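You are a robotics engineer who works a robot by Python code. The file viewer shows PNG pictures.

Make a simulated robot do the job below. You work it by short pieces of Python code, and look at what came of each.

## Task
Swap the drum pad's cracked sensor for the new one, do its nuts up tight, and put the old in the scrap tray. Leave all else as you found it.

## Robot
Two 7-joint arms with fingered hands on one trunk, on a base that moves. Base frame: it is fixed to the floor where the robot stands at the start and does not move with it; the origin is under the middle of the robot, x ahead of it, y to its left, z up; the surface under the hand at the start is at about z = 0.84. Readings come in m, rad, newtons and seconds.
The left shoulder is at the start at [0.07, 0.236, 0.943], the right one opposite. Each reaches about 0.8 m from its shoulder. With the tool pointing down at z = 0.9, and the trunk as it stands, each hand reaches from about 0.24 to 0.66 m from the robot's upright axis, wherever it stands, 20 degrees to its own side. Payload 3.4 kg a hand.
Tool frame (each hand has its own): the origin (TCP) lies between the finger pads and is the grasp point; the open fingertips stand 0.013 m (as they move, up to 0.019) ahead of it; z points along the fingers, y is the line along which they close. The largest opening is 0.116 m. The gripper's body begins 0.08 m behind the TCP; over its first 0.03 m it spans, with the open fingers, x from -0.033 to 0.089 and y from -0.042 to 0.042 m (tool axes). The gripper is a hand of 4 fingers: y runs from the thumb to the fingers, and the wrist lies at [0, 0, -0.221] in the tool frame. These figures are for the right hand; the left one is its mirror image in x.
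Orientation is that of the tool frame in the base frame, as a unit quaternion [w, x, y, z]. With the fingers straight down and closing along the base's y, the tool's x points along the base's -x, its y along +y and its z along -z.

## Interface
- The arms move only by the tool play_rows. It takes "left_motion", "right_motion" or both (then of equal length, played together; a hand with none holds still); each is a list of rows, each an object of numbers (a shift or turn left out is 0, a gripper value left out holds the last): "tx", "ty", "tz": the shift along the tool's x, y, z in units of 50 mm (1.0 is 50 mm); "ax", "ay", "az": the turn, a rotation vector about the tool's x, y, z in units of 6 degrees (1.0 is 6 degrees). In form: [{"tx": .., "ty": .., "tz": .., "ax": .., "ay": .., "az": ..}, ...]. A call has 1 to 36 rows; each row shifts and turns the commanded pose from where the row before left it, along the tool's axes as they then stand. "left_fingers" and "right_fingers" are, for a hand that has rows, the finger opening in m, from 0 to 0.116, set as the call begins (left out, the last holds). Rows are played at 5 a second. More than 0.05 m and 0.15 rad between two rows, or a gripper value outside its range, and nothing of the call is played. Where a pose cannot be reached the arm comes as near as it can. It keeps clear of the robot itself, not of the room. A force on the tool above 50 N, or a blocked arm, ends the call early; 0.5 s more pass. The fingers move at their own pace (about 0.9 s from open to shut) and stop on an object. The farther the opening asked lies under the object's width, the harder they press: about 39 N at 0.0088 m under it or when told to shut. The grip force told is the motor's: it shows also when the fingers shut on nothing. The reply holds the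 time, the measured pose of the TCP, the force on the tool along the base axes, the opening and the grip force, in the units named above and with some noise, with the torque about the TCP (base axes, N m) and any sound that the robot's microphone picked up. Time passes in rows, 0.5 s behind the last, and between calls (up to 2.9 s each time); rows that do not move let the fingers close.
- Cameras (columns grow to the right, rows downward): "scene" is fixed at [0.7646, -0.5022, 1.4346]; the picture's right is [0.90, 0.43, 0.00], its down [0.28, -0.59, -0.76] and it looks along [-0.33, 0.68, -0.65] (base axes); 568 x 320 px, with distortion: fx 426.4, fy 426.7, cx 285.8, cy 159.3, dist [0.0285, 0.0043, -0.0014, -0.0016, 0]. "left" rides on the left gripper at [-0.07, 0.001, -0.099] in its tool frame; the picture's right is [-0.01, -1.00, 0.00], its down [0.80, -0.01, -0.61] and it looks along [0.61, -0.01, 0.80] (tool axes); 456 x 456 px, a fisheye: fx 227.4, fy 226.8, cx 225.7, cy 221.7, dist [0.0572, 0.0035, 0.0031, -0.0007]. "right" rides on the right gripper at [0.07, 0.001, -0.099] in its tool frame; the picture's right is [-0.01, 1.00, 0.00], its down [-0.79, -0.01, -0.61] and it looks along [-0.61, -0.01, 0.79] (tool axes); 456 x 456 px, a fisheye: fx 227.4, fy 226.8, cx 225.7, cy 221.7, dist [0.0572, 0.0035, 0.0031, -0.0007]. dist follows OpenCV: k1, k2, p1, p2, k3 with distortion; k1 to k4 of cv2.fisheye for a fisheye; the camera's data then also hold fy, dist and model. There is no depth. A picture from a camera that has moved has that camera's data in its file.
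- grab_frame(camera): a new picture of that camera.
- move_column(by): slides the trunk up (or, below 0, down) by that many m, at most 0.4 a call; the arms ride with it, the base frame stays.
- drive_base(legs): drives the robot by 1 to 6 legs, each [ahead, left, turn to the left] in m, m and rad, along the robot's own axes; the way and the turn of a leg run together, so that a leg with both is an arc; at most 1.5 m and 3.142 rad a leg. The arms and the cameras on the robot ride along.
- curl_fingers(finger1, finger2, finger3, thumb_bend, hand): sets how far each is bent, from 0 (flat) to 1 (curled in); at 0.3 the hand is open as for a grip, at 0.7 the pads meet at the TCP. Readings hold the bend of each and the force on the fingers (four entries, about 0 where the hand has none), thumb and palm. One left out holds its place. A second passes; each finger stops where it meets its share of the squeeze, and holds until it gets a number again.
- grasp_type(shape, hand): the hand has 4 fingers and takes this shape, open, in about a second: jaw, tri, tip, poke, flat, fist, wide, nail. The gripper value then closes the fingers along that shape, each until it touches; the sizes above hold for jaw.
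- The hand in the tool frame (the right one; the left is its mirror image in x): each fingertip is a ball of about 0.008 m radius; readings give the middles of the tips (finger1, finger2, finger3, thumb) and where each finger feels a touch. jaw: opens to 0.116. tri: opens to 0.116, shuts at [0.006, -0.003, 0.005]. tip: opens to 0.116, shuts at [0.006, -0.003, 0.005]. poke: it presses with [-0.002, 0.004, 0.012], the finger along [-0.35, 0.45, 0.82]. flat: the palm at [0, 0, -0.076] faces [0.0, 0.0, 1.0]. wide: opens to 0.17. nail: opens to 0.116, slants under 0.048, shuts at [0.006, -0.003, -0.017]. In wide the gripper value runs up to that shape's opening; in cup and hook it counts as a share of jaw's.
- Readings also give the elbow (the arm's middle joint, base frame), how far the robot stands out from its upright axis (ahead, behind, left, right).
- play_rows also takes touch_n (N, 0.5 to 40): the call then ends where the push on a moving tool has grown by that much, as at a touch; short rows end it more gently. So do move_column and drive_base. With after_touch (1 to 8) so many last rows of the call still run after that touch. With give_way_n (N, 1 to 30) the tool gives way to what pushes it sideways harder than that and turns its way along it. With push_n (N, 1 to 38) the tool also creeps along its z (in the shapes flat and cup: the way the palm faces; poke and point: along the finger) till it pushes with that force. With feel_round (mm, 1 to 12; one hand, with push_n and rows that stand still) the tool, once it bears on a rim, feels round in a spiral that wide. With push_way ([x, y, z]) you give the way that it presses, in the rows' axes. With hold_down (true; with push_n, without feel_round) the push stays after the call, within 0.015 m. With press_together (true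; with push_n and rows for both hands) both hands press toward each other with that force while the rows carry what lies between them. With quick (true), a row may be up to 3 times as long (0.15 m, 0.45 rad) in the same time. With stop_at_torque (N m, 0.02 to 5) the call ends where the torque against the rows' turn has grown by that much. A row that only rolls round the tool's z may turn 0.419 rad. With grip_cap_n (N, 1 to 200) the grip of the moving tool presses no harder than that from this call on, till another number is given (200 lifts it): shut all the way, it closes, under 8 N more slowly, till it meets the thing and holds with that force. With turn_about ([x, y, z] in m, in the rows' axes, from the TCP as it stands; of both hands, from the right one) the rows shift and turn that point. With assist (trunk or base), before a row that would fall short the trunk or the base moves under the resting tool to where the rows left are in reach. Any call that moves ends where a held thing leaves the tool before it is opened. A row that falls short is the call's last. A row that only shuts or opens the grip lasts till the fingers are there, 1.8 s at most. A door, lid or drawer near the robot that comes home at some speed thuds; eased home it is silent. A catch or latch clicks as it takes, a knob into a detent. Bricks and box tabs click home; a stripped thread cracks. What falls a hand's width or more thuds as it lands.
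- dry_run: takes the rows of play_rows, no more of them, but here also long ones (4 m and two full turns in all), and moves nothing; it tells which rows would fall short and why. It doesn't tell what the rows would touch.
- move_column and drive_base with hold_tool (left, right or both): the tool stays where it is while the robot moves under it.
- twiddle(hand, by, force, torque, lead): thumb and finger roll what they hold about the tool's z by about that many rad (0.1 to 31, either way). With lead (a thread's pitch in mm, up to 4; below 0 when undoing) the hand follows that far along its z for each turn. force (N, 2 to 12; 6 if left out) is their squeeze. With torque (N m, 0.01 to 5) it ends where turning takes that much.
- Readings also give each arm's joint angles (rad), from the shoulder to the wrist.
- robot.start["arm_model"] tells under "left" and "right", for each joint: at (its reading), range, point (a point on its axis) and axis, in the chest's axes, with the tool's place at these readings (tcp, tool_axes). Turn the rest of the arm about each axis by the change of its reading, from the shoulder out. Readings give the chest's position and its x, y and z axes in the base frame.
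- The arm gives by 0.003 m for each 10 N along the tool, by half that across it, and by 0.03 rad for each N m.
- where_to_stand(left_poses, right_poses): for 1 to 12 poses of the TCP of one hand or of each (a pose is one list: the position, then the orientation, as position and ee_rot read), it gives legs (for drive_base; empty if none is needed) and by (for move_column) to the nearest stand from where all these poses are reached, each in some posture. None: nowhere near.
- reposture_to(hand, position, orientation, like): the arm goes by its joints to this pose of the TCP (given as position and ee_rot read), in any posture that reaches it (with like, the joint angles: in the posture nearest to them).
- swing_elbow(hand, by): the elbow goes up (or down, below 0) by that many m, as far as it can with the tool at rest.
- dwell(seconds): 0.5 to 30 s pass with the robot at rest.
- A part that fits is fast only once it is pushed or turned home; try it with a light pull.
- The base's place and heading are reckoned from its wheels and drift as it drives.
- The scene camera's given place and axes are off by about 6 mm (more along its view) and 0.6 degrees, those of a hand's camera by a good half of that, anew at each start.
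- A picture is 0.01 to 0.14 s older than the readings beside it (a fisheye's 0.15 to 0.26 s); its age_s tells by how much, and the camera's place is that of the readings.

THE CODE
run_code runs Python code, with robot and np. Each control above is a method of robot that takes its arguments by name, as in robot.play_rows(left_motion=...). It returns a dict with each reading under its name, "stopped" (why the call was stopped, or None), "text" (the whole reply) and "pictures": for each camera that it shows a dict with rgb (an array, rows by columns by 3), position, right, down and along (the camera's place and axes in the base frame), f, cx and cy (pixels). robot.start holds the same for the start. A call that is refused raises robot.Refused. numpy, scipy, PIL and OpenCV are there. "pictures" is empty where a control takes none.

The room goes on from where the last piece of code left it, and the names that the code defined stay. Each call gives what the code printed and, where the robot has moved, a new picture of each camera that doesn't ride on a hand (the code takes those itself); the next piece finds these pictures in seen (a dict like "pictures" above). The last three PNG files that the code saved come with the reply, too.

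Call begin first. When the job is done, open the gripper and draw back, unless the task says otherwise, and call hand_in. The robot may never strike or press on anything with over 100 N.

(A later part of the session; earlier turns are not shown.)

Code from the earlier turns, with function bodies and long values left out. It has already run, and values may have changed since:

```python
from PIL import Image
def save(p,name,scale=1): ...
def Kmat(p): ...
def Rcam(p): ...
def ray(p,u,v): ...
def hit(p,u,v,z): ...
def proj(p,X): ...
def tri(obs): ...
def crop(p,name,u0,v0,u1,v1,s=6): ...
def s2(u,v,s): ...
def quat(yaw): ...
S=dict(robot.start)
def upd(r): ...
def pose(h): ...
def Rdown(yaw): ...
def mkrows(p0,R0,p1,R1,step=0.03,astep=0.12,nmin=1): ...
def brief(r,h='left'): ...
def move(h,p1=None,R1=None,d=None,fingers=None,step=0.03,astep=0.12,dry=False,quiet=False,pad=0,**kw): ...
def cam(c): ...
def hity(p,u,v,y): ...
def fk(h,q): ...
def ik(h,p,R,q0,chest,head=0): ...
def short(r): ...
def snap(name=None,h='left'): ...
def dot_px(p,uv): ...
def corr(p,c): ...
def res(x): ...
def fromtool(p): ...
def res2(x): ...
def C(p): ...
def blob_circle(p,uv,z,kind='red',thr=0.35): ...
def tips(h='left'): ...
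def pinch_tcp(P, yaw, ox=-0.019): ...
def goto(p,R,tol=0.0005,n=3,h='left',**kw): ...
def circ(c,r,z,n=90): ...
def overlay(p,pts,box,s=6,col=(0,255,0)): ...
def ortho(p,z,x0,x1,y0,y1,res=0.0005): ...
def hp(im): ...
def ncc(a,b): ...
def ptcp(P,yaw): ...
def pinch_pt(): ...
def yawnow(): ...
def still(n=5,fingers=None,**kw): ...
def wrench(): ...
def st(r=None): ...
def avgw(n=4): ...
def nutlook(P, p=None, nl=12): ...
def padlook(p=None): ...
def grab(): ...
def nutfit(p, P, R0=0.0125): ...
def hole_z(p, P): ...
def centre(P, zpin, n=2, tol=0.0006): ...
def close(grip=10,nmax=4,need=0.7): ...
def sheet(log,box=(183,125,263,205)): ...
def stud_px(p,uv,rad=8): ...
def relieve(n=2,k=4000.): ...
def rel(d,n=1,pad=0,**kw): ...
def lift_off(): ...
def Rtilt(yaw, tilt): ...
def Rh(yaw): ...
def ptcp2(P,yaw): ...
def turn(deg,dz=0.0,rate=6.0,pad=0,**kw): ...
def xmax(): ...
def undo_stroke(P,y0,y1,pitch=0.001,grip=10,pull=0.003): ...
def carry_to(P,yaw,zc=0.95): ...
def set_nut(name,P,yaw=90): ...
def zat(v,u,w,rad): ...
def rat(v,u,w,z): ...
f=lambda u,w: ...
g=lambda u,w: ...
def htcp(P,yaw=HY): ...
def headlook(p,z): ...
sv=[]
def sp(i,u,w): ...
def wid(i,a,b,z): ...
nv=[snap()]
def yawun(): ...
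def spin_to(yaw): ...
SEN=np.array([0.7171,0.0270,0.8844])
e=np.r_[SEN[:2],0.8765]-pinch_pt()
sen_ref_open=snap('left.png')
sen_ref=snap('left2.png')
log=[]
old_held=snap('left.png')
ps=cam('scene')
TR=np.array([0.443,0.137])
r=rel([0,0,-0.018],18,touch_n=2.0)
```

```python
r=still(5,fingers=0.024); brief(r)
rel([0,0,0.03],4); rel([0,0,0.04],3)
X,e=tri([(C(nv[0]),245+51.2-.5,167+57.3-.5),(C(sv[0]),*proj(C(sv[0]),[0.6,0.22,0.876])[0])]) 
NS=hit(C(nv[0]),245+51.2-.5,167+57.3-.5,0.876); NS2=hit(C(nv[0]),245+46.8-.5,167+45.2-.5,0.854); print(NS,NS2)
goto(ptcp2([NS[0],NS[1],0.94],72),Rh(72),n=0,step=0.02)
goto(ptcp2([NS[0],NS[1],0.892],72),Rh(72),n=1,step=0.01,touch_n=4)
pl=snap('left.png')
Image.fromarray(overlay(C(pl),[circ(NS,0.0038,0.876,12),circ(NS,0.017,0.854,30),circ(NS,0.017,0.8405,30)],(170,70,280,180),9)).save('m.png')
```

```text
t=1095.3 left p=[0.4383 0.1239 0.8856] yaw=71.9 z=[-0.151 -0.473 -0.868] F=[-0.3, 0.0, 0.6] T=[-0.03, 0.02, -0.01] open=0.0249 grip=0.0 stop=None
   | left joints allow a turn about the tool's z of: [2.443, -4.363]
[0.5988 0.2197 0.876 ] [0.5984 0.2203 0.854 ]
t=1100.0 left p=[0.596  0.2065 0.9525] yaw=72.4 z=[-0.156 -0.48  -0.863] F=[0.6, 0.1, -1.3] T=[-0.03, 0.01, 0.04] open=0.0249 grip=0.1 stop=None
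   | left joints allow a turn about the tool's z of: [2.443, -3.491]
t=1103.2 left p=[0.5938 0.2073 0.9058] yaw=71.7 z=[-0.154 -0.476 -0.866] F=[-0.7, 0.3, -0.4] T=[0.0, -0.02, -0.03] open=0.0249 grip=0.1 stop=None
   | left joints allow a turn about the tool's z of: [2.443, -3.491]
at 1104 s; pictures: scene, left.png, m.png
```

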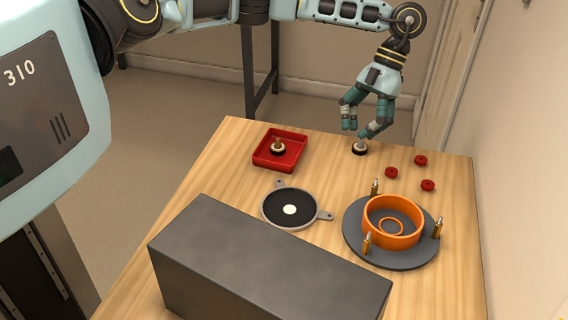

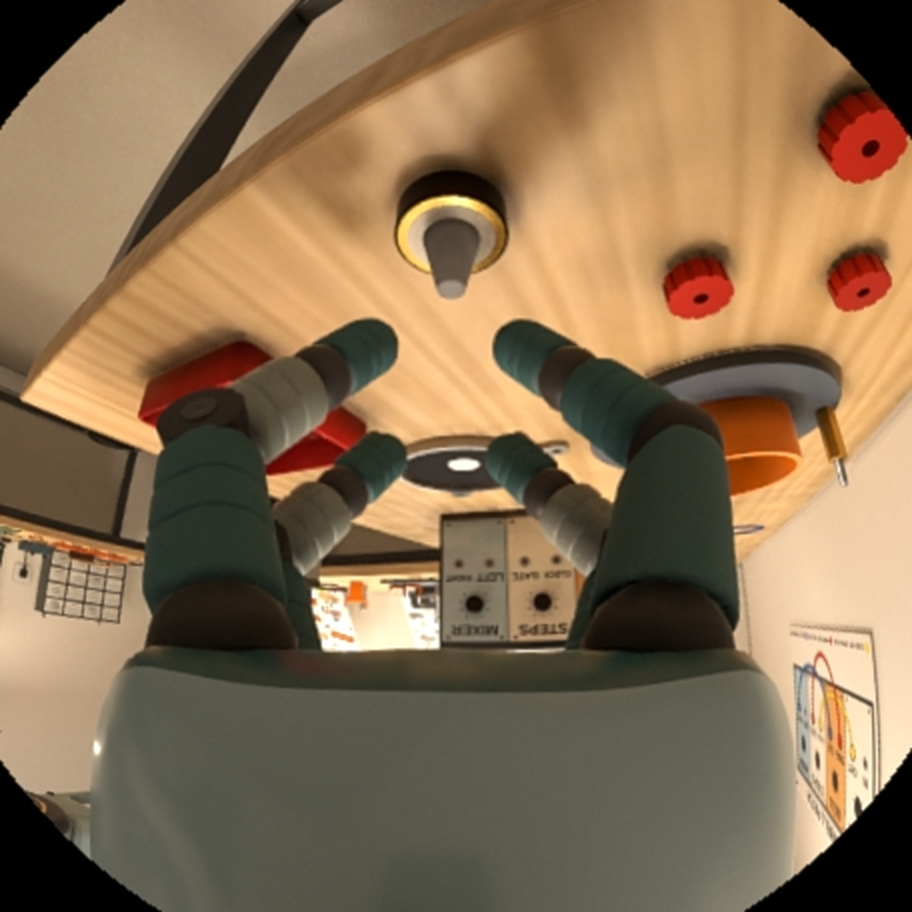

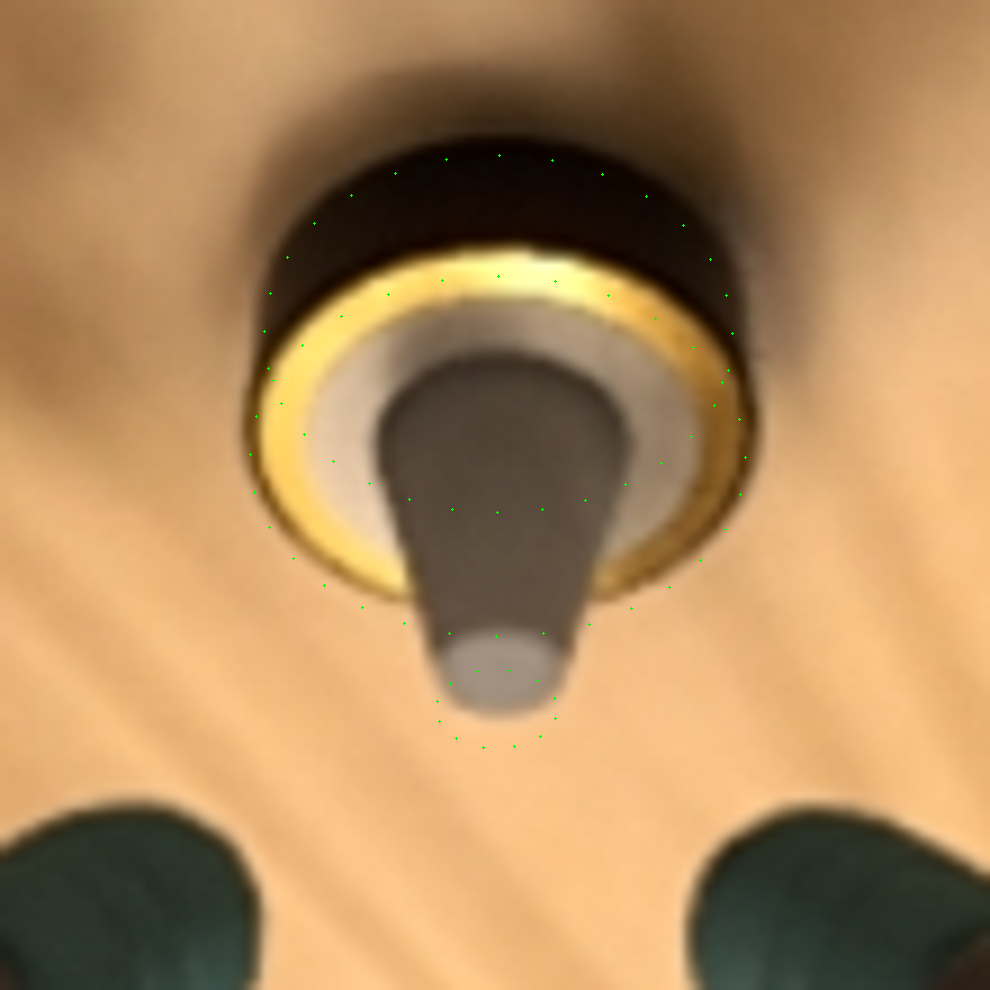

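```python
ob1=(C(pl),170+500.5/9-.5,70+674.5/9-.5); ob1d=(C(pl),170+503/9-.5,70+430/9-.5)
rel([0,0,0.03],3)
er72=np.array([np.cos(np.radians(72)),np.sin(np.radians(72)),0])
goto(np.r_[NS[:2],0.925]-0.03*er72,Rdown(72),n=0)
pv=snap(); u,w=proj(C(pv),NS)[0].astype(int); crop(pv,'c1.png',u-45,w-55,u+45,w+35,10); print(u-45,w-55)
```

```text
t=1106.5 left p=[0.5905 0.1912 0.9237] yaw=71.9 z=[ 0.005  0.004 -1.   ] F=[-1.0, -0.3, 0.1] T=[0.01, -0.01, 0.0] open=0.0249 grip=0.2 stop=None
   | left joints allow a turn about the tool's z of: [2.793, -3.142]
177 75
at 1107 s; pictures: scene, c1.png
```

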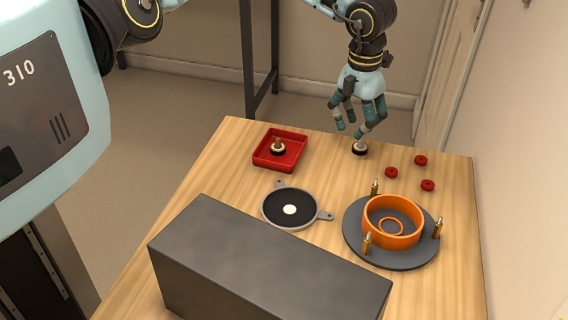

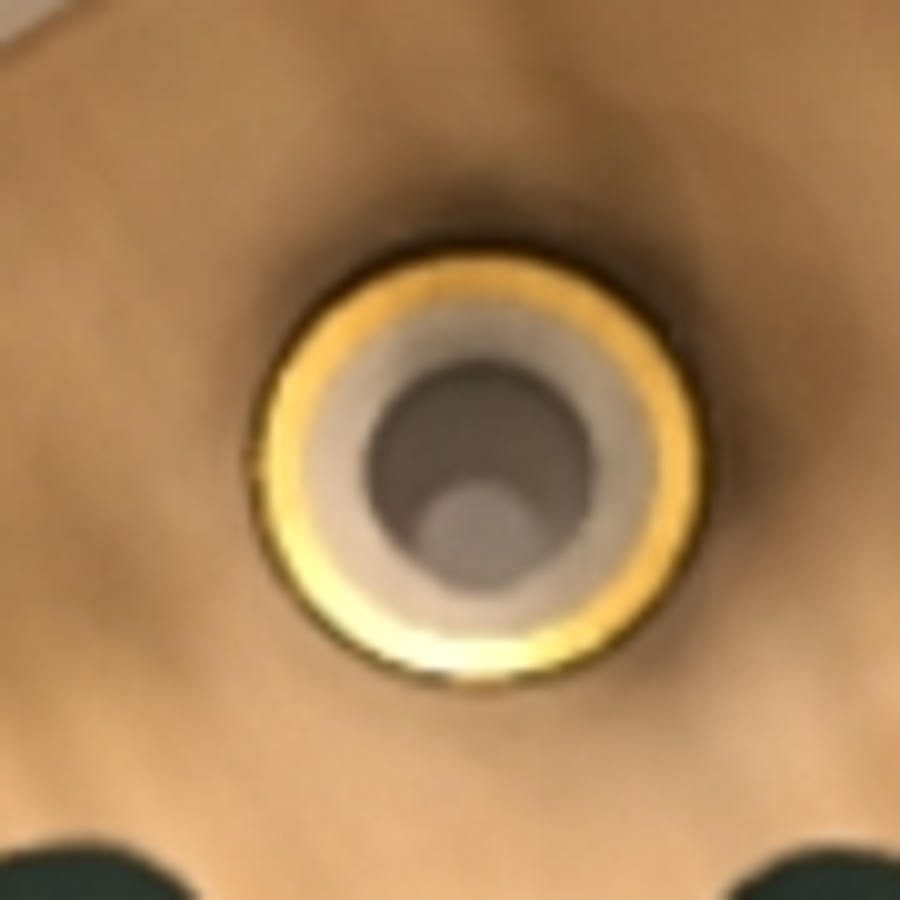

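```python
X,e=tri([ob1,(C(pv),177+47.8-.5,75+53.8-.5),(C(nv[0]),245+51.2-.5,167+57.3-.5)]); print(X,e)
Xd,e=tri([ob1d,(C(pv),177+48.1-.5,75+46.7-.5),(C(nv[0]),245+46.8-.5,167+45.2-.5)]); print(Xd,e)
NS=np.r_[(X[:2]+Xd[:2])/2,X[2]]
goto(ptcp2([NS[0],NS[1],0.91],72),Rh(72),n=0,step=0.02)
goto(ptcp2([NS[0],NS[1],0.885],72),Rh(72),n=1,step=0.01,touch_n=4)
e=np.r_[NS[:2],NS[2]-0.008]-pinch_pt(); r=rel(e,8,2,touch_n=2.5); st(r)
pl=snap('left.png')
t=[np.array(Image.fromarray(p['rgb']).crop((173,100,273,200)).resize((600,600),Image.BICUBIC)) for p in (sen_ref_open,pl)]
Image.fromarray(np.hstack(t)).save('m.png')
```

```text
[0.5995 0.2206 0.8745] [0.7, 1.5, 0.9]
[0.5996 0.2209 0.8524] [1.1, 1.8, 1.2]
t=1108.7 left p=[0.593  0.2071 0.9232] yaw=72.2 z=[-0.159 -0.474 -0.866] F=[0.4, 0.1, -0.6] T=[0.02, 0.01, -0.02] open=0.0249 grip=0.1 stop=None
   | left joints allow a turn about the tool's z of: [2.443, -3.491]
t=1111.2 left p=[0.5969 0.2057 0.8978] yaw=71.9 z=[-0.151 -0.47  -0.869] F=[0.1, 0.2, -0.5] T=[0.02, -0.02, 0.0] open=0.0249 grip=0.1 stop=None
   | left joints allow a turn about the tool's z of: [2.443, -3.491]
pin=[0.599  0.2206 0.8665] yaw=71.9 F=[-0.2 -0.6 -0.6] T=[-0.024  0.015  0.01 ] open=0.0249 grip=0.0 ff=[0.0, 0.0, 0.0, 0.0, 0.0, 0.0]
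at 1114 s; pictures: scene, left.png, m.png
```

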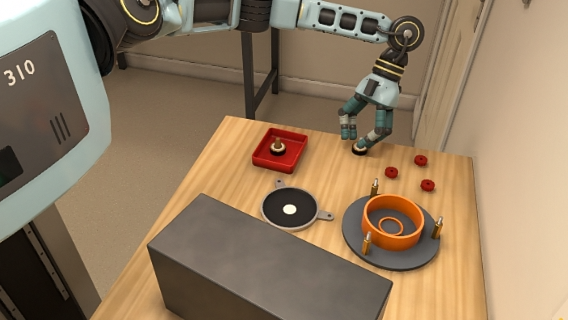

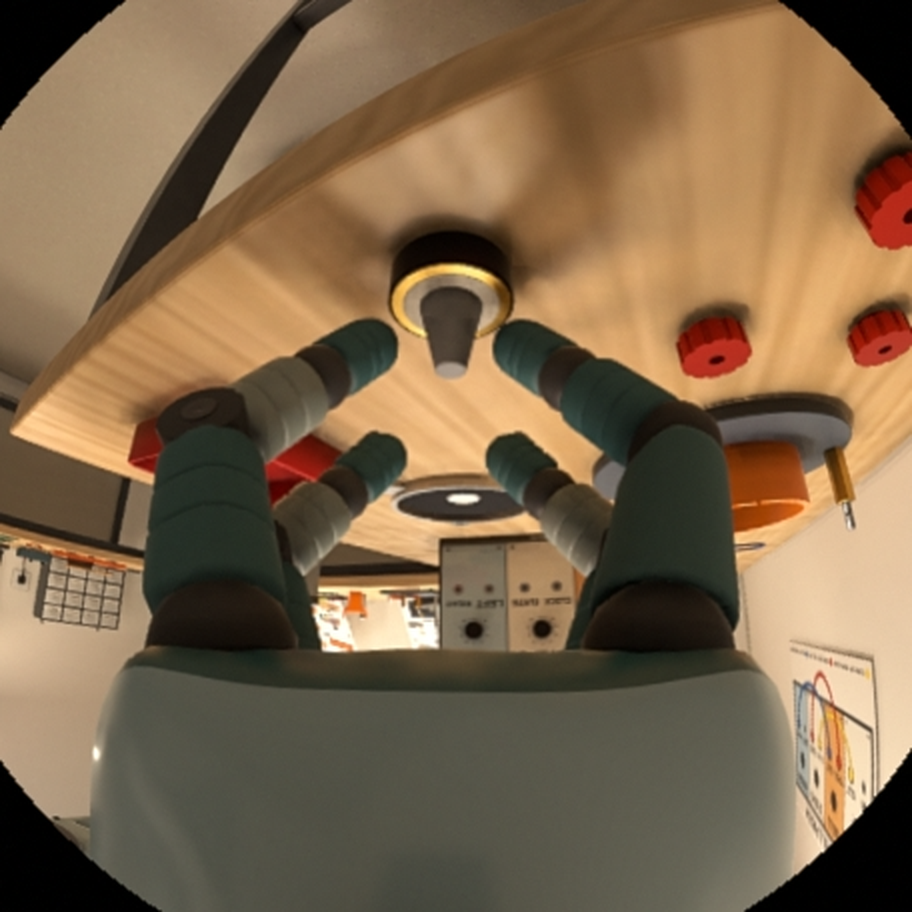

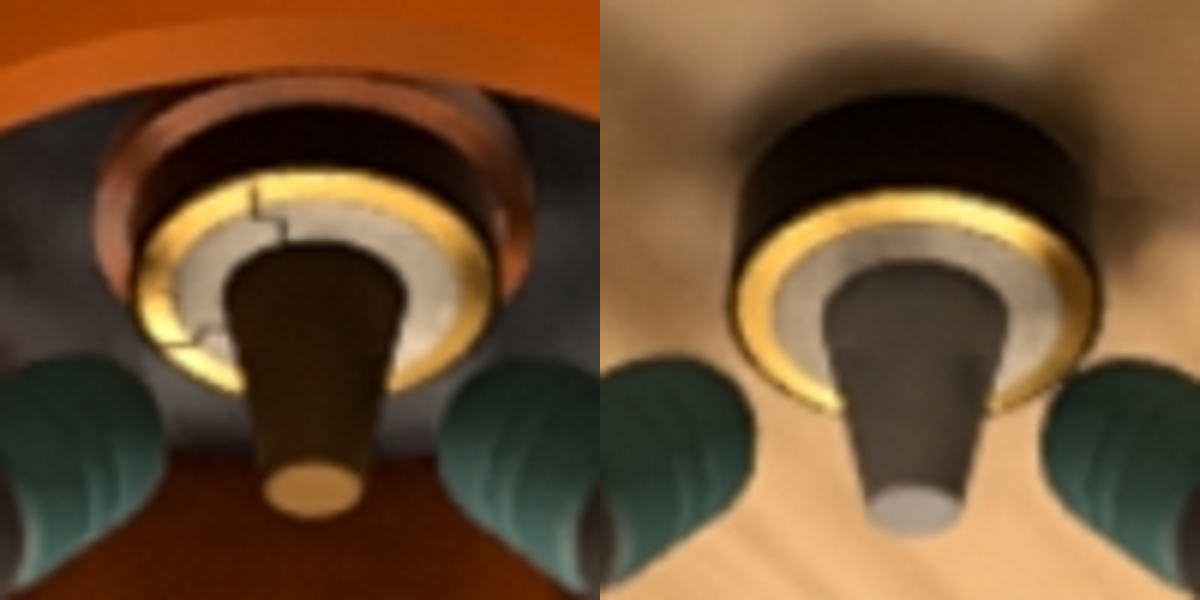

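```python
r=close(9); st(r); print(S['left_touch'],S['left_mean force']); zpick=pinch_pt()[2]
r=rel([0,0,0.012],4,2); r=rel([0,0,0.07],6)
goto(ptcp2([SEN[0],SEN[1],0.95],72),Rh(72),n=0,step=0.015)
goto(ptcp2([SEN[0],SEN[1],0.925],72),Rh(72),n=1,step=0.01,touch_n=3)
pl=snap('left.png'); print(S['left_touch'])
t=[np.array(Image.fromarray(p['rgb']).crop((173,100,273,200)).resize((600,600),Image.BICUBIC)) for p in (old_held,pl)]
Image.fromarray(np.hstack(t)).save('m.png')
ps=cam('scene'); crop(ps,'c1.png',330,120,480,270,7)
```

```text
pin=[0.5989 0.2205 0.8666] yaw=71.9 F=[-0.3  0.1 -0.1] T=[ 0.    -0.004 -0.005] open=0.0036 grip=8.3 ff=[7.8, 0.0, 0.0, 0.0, 7.9, 0.0] 
[[-0.0192, 0.0083, 0.0052], None, None, [-0.0189, -0.0024, 0.0044]] [0.02, -0.1, 0.09]
t=1123.2 left p=[0.7146 0.0121 0.9635] yaw=71.8 z=[-0.153 -0.476 -0.866] F=[0.2, 0.7, -0.2] T=[-0.02, 0.0, 0.01] open=0.0023 grip=9.0 stop=None
   | left joints allow a turn about the tool's z of: [2.967, -2.967]
t=1125.4 left p=[0.7133 0.0126 0.939 ] yaw=71.8 z=[-0.153 -0.476 -0.866] F=[-1.2, -0.5, 0.5] T=[-0.03, 0.05, -0.02] open=0.0023 grip=8.9 stop=None
   | left joints allow a turn about the tool's z of: [2.967, -2.967]
[[-0.0192, 0.0077, 0.0056], None, None, [-0.0185, -0.0043, 0.0066]]
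at 1126 s; pictures: scene, left.png, m.png, c1.png
```

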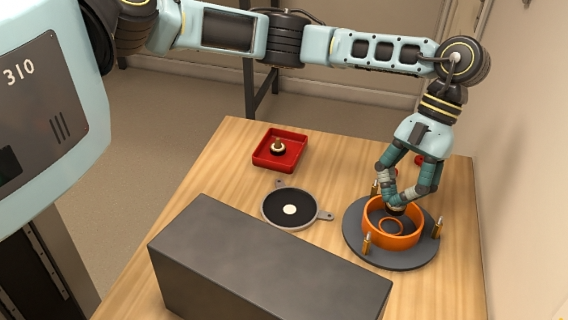

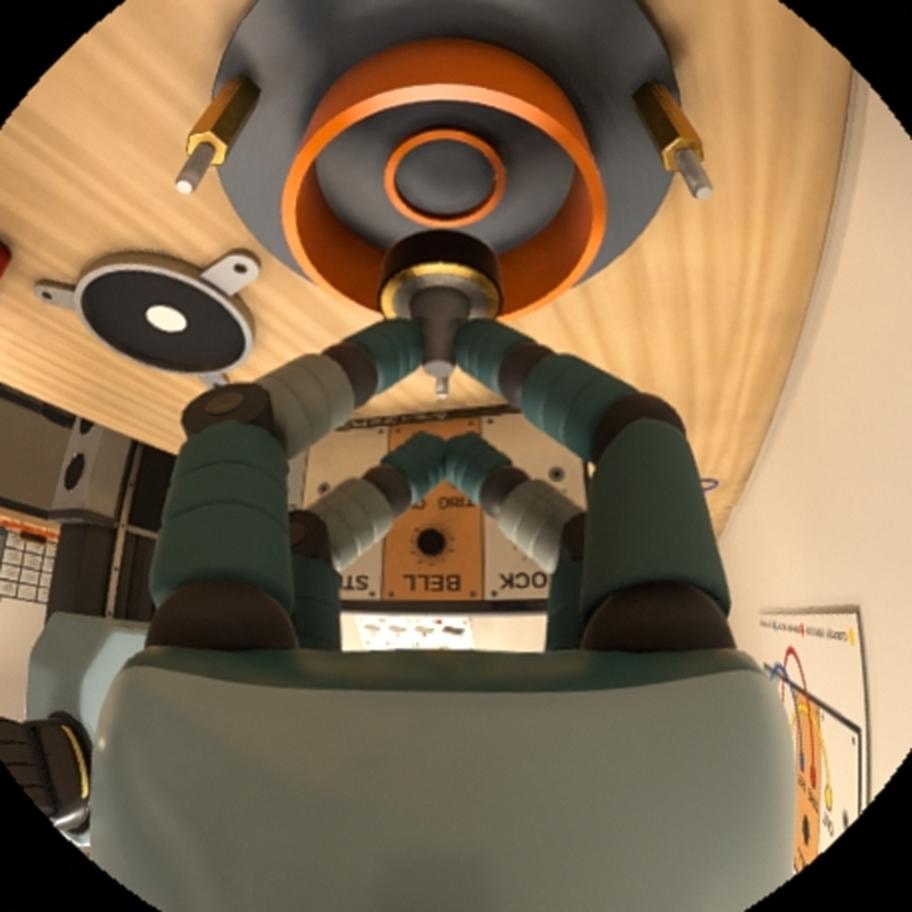

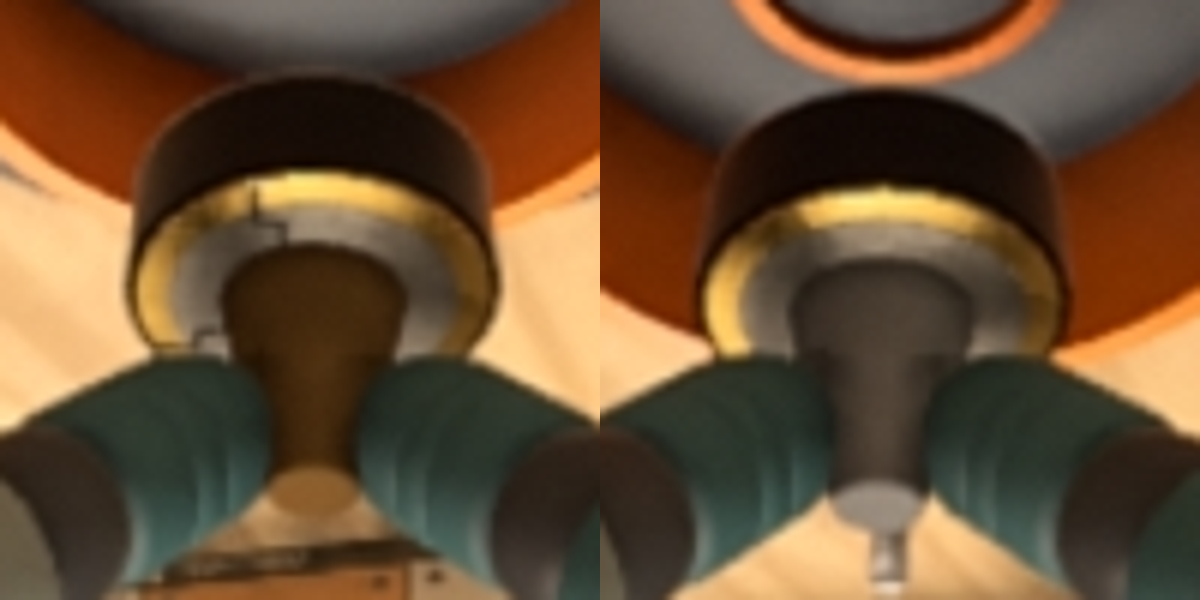

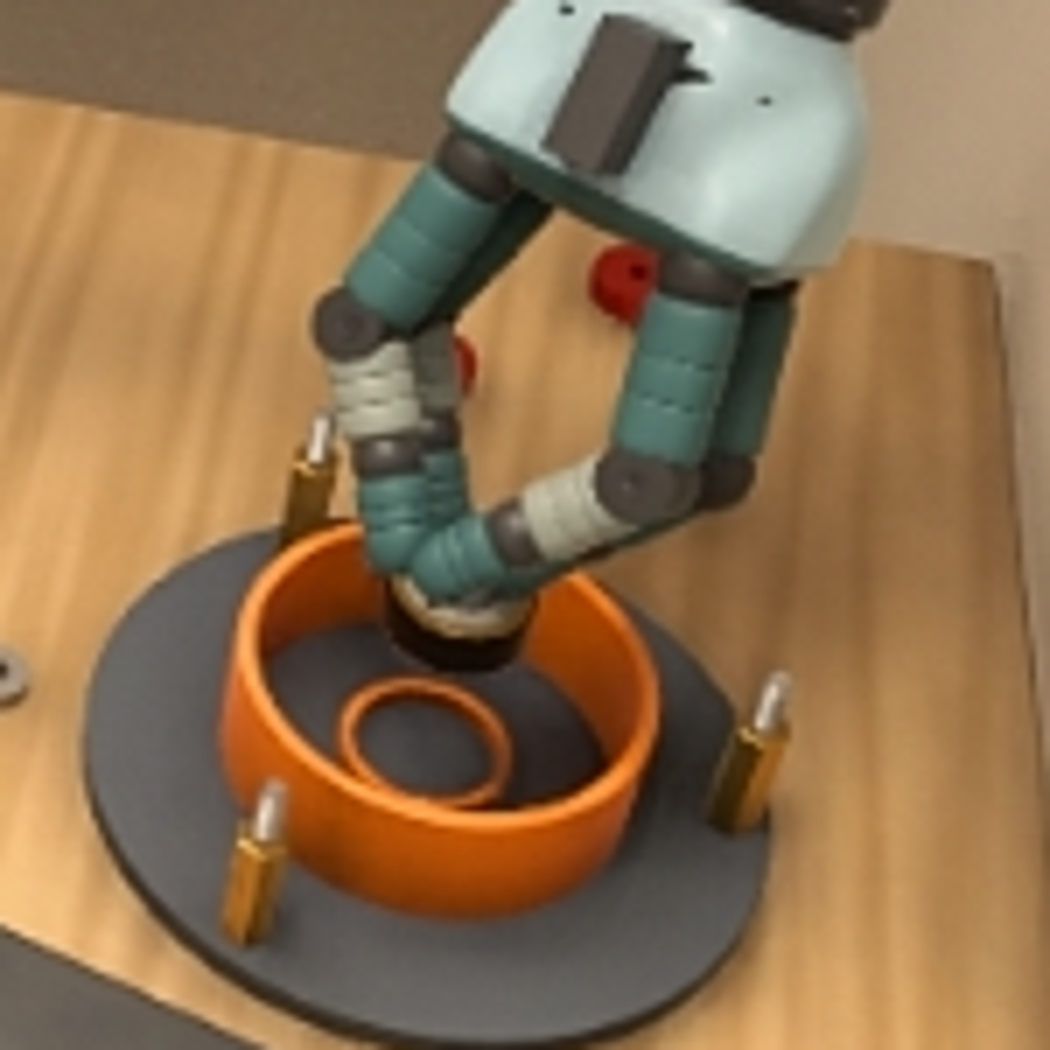

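```python
ty=pose('left')[1].apply([0,1,0]); print(ty)
RING=np.array([0.7170,0.0270])
tgt=np.r_[RING-0.002*ty[:2],0.8845]
goto(ptcp2(tgt,72),Rh(72),n=1,step=0.005,touch_n=2.5); st()
pl=snap('left.png')
v=C(pl); Image.fromarray(overlay(v,[circ(RING,0.0213,0.8540,40),circ(RING,0.018,0.8540,40)],(173,90,273,200),10)).save('m.png')
ps=cam('scene'); crop(ps,'c1.png',360,190,430,250,12)
```

```text
[-0.9511  0.3088 -0.0019]
t=1128.7 left p=[0.7136 0.012  0.8975] yaw=71.9 z=[-0.155 -0.475 -0.866] F=[-0.3, -0.2, -0.2] T=[-0.01, -0.01, 0.01] open=0.0023 grip=9.2 stop=None
   | left joints allow a turn about the tool's z of: [2.793, -2.967]
pin=[0.718  0.0255 0.8841] yaw=71.9 F=[-0.3 -0.2 -0.2] T=[-0.005 -0.015  0.007] open=0.0023 grip=9.2 ff=[7.8, 0.0, 0.0, 0.1, 7.8, 0.0]
at 1129 s; pictures: scene, left.png, m.png, c1.png
```

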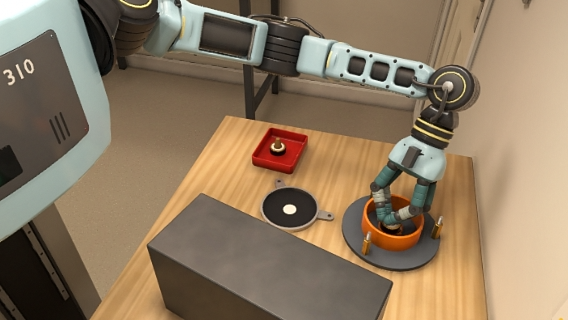

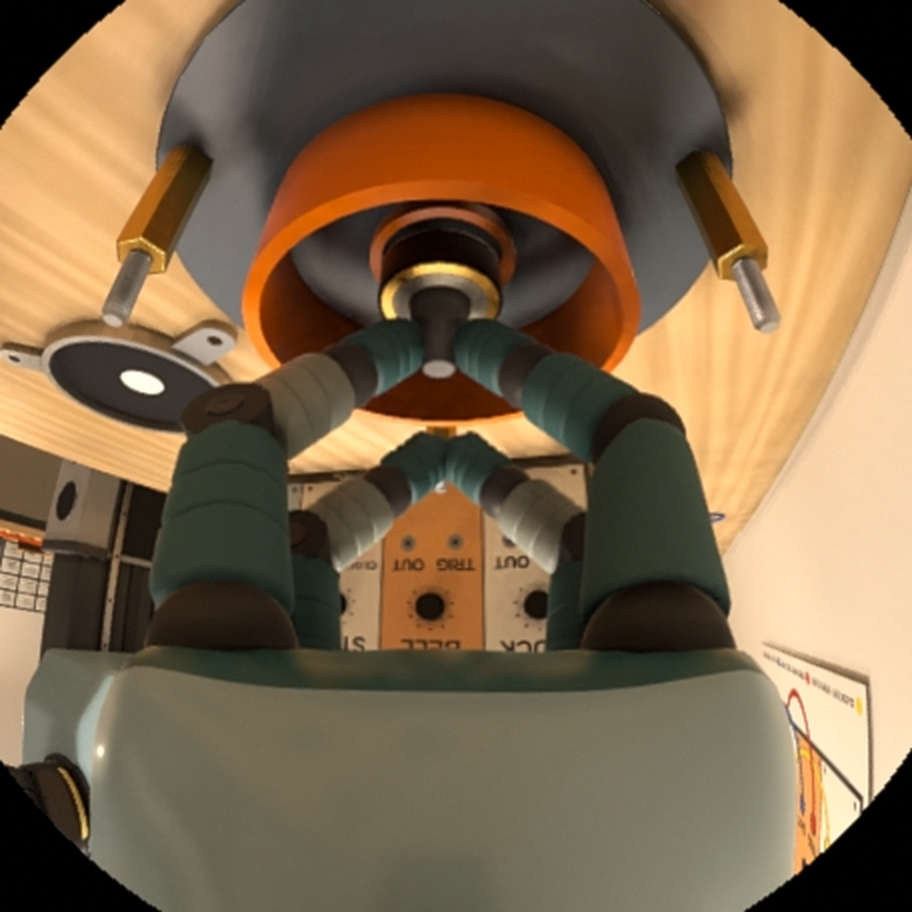

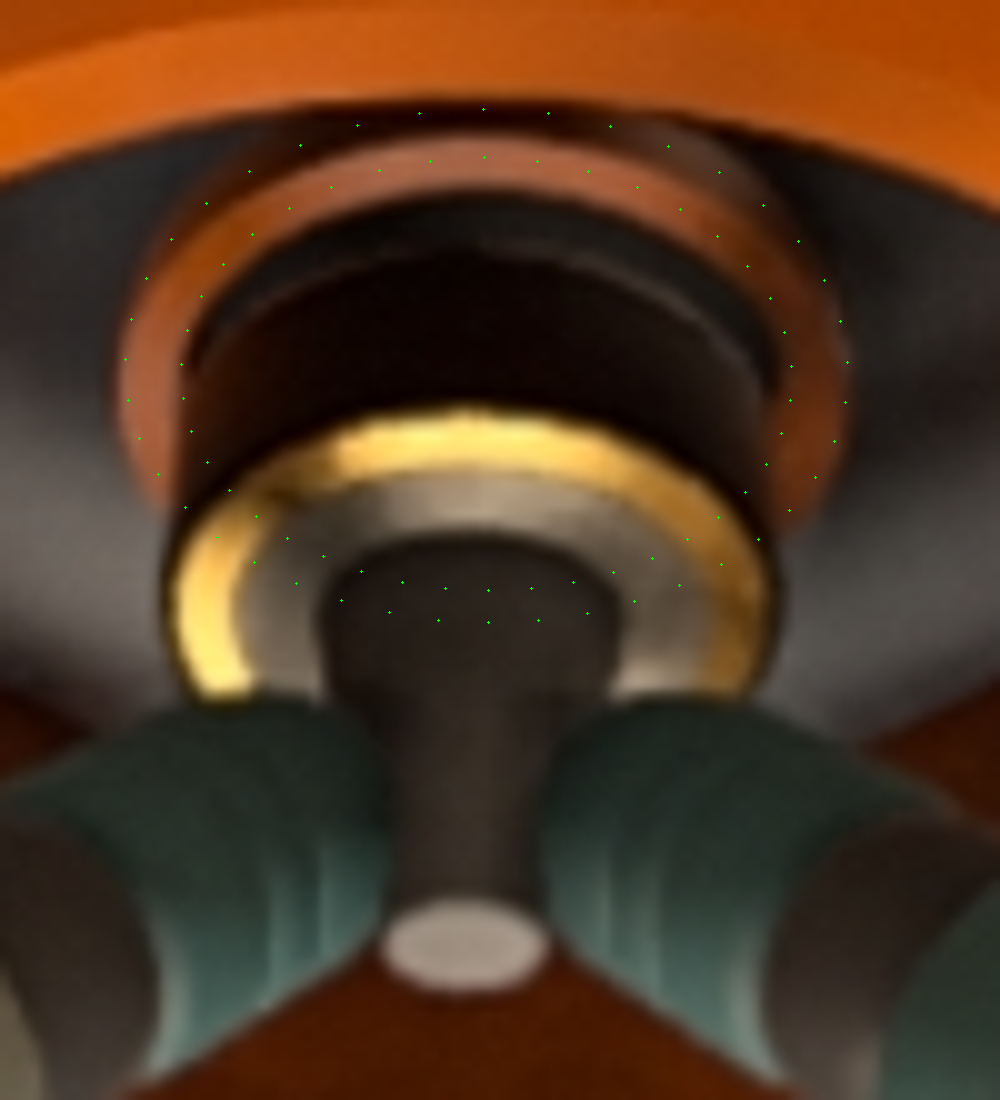

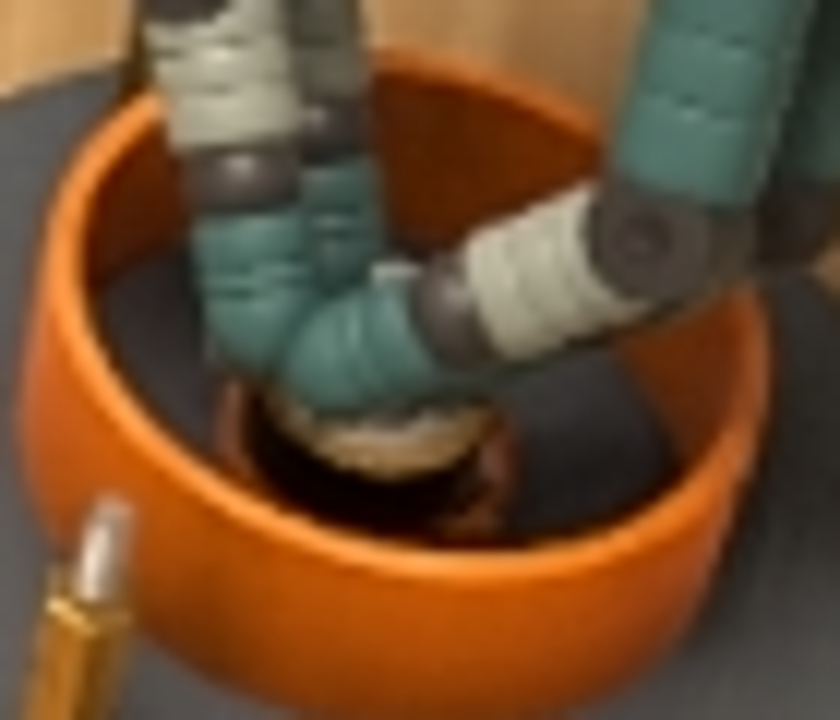

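```python
r=rel(-0.0006*ty+0.0005*er72,1,2); log=[grab()]
for i in range(7):
    r=rel([0,0,-0.0015],2,4,touch_n=2.0); log.append(grab()); print(pinch_pt(),S.get('left_mean force'),S['left_force'],r['stopped'])
    if r['stopped'] or S['left_mean force'][2]>1.2: break
sheet(log,(173,95,273,195))
```

```text
[0.7185 0.0256 0.8818] [0.05, 0.13, 1.18] [0.7, -0.2, 2.0] None
[0.7186 0.0255 0.8819] [-1.73, 0.83, 4.3] [0.4, 0.4, 0.8] stopped in row 4 (left hand): the force on the tool changed by as much as was asked; the commanded pose now lies on the row's line, as far along as the tool got
at 1132 s; pictures: scene, m.png
```

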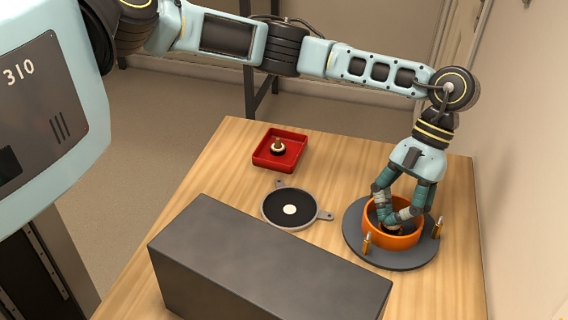

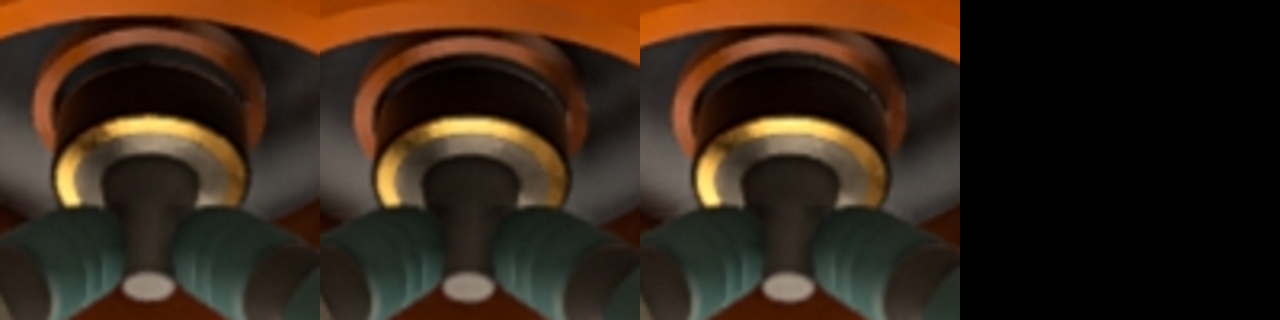

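```python
r=rel([0,0,0.0015],1,2); r=rel(0.0015*er72-0.0002*ty,1,2); log=[grab()]
for i in range(7):
    r=rel([0,0,-0.0015],2,4,touch_n=2.0); log.append(grab()); print(pinch_pt(),S.get('left_mean force'),S['left_force'],r['stopped'])
    if r['stopped'] or S['left_mean force'][2]>1.0: break
sheet(log,(173,95,273,195))
```

```text
[0.7193 0.0278 0.8805] [-0.17, -0.17, 0.47] [-0.6, 0.2, 1.1] None
[0.7193 0.0273 0.8805] [-0.17, -0.17, 0.47] [-0.6, 0.3, 0.5] stopped in row 3 (left hand): the force on the tool changed by as much as was asked; the commanded pose now lies on the row's line, as far along as the tool got
at 1136 s; pictures: scene, m.png
```

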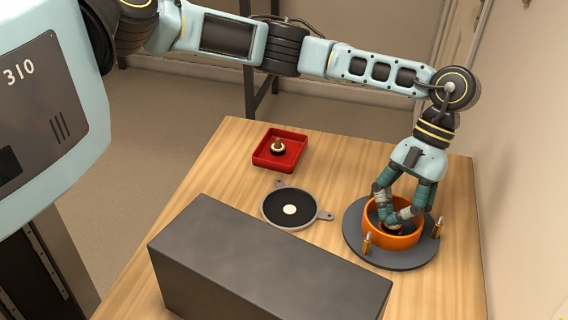

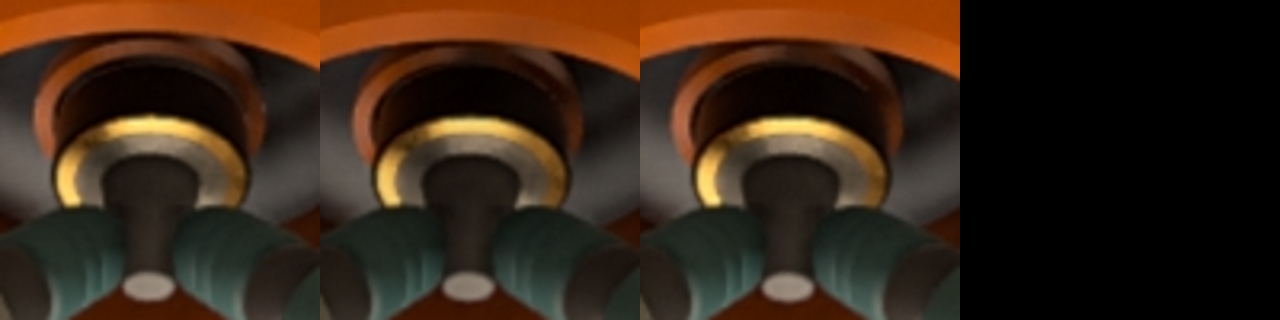

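```python
def avgshot(n=6):
    ims=[]
    for i in range(n):
        upd(robot.dwell(seconds=0.5)); p=grab(); ims.append(p['rgb'].astype(np.float32))
    p=dict(p); p['rgb']=np.mean(ims,0).round().astype(np.uint8); return p
def zoom(p,box,s,gamma=0.55):
    im=(255*(np.asarray(p['rgb'])/255.)**gamma).astype(np.uint8)
    return np.array(Image.fromarray(im).crop(box).resize(((box[2]-box[0])*s,(box[3]-box[1])*s),Image.BICUBIC))
pa=avgshot()
Image.fromarray(np.vstack([zoom(pa,(178,100,268,160),12),zoom(sen_ref,(178,100,268,160),12)])).save('m.png')
ps=cam('scene'); Image.fromarray(zoom(ps,(365,200,420,245),16)).save('c1.png')
```

```text
at 1139 s; pictures: scene, m.png, c1.png
```

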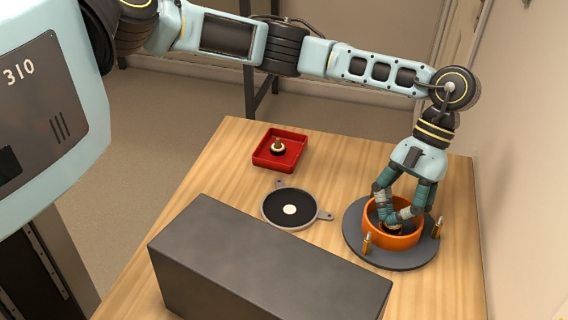

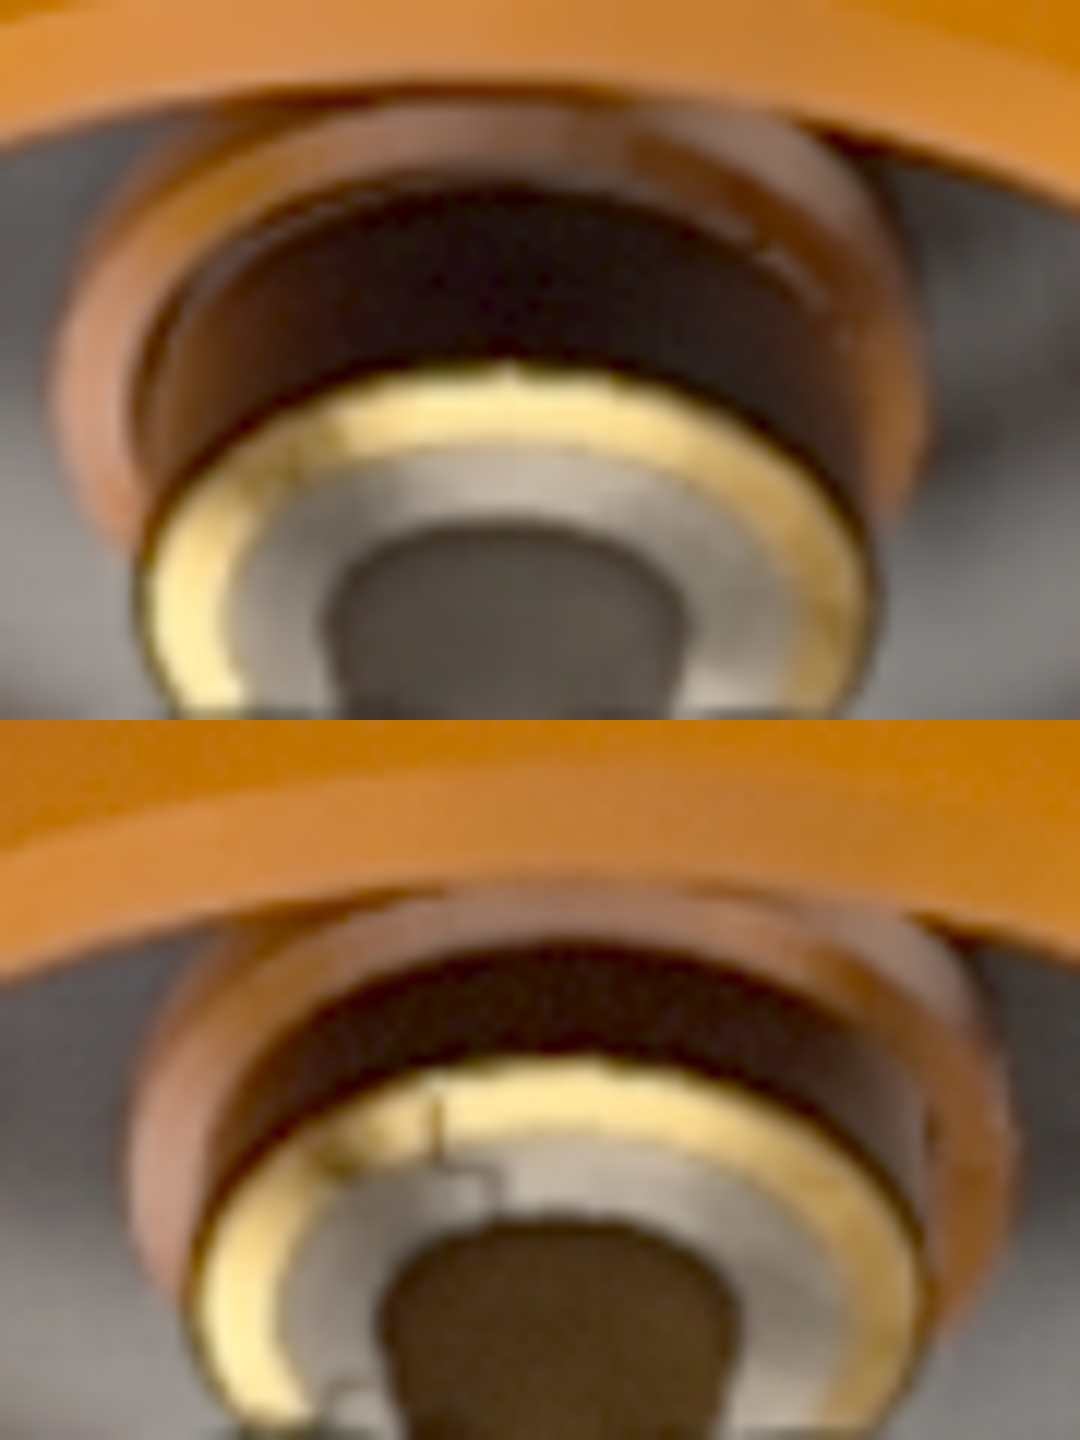

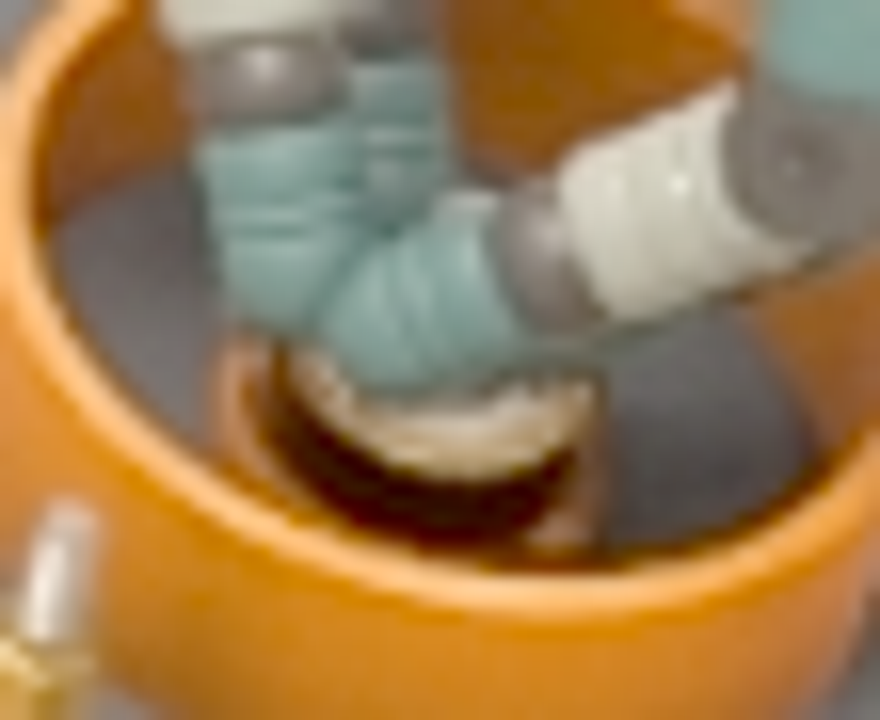

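```python
r=rel([0,0,0.0005],1,1); r=rel(-0.0004*er72+0.0009*ty,2,2); log=[grab()]
for i in range(7):
    r=rel([0,0,-0.0012],2,4,touch_n=2.5); log.append(grab()); print(pinch_pt(),S.get('left_mean force'),S['left_force'],r['stopped'])
    if r['stopped'] or S['left_mean force'][2]>1.2: break
sheet(log,(173,95,273,195))
pa=avgshot(4)
Image.fromarray(np.vstack([zoom(pa,(178,100,268,160),12),zoom(sen_ref,(178,100,268,160),12)])).save('m2.png')
```

```text
[0.72   0.0272 0.8827] [0.09, 1.08, 2.02] [0.1, 0.2, 1.4] stopped in row 4 (left hand): the force on the tool changed by as much as was asked; the commanded pose now lies on the row's line, as far along as the tool got
at 1144 s; pictures: scene, m.png, m2.png
```

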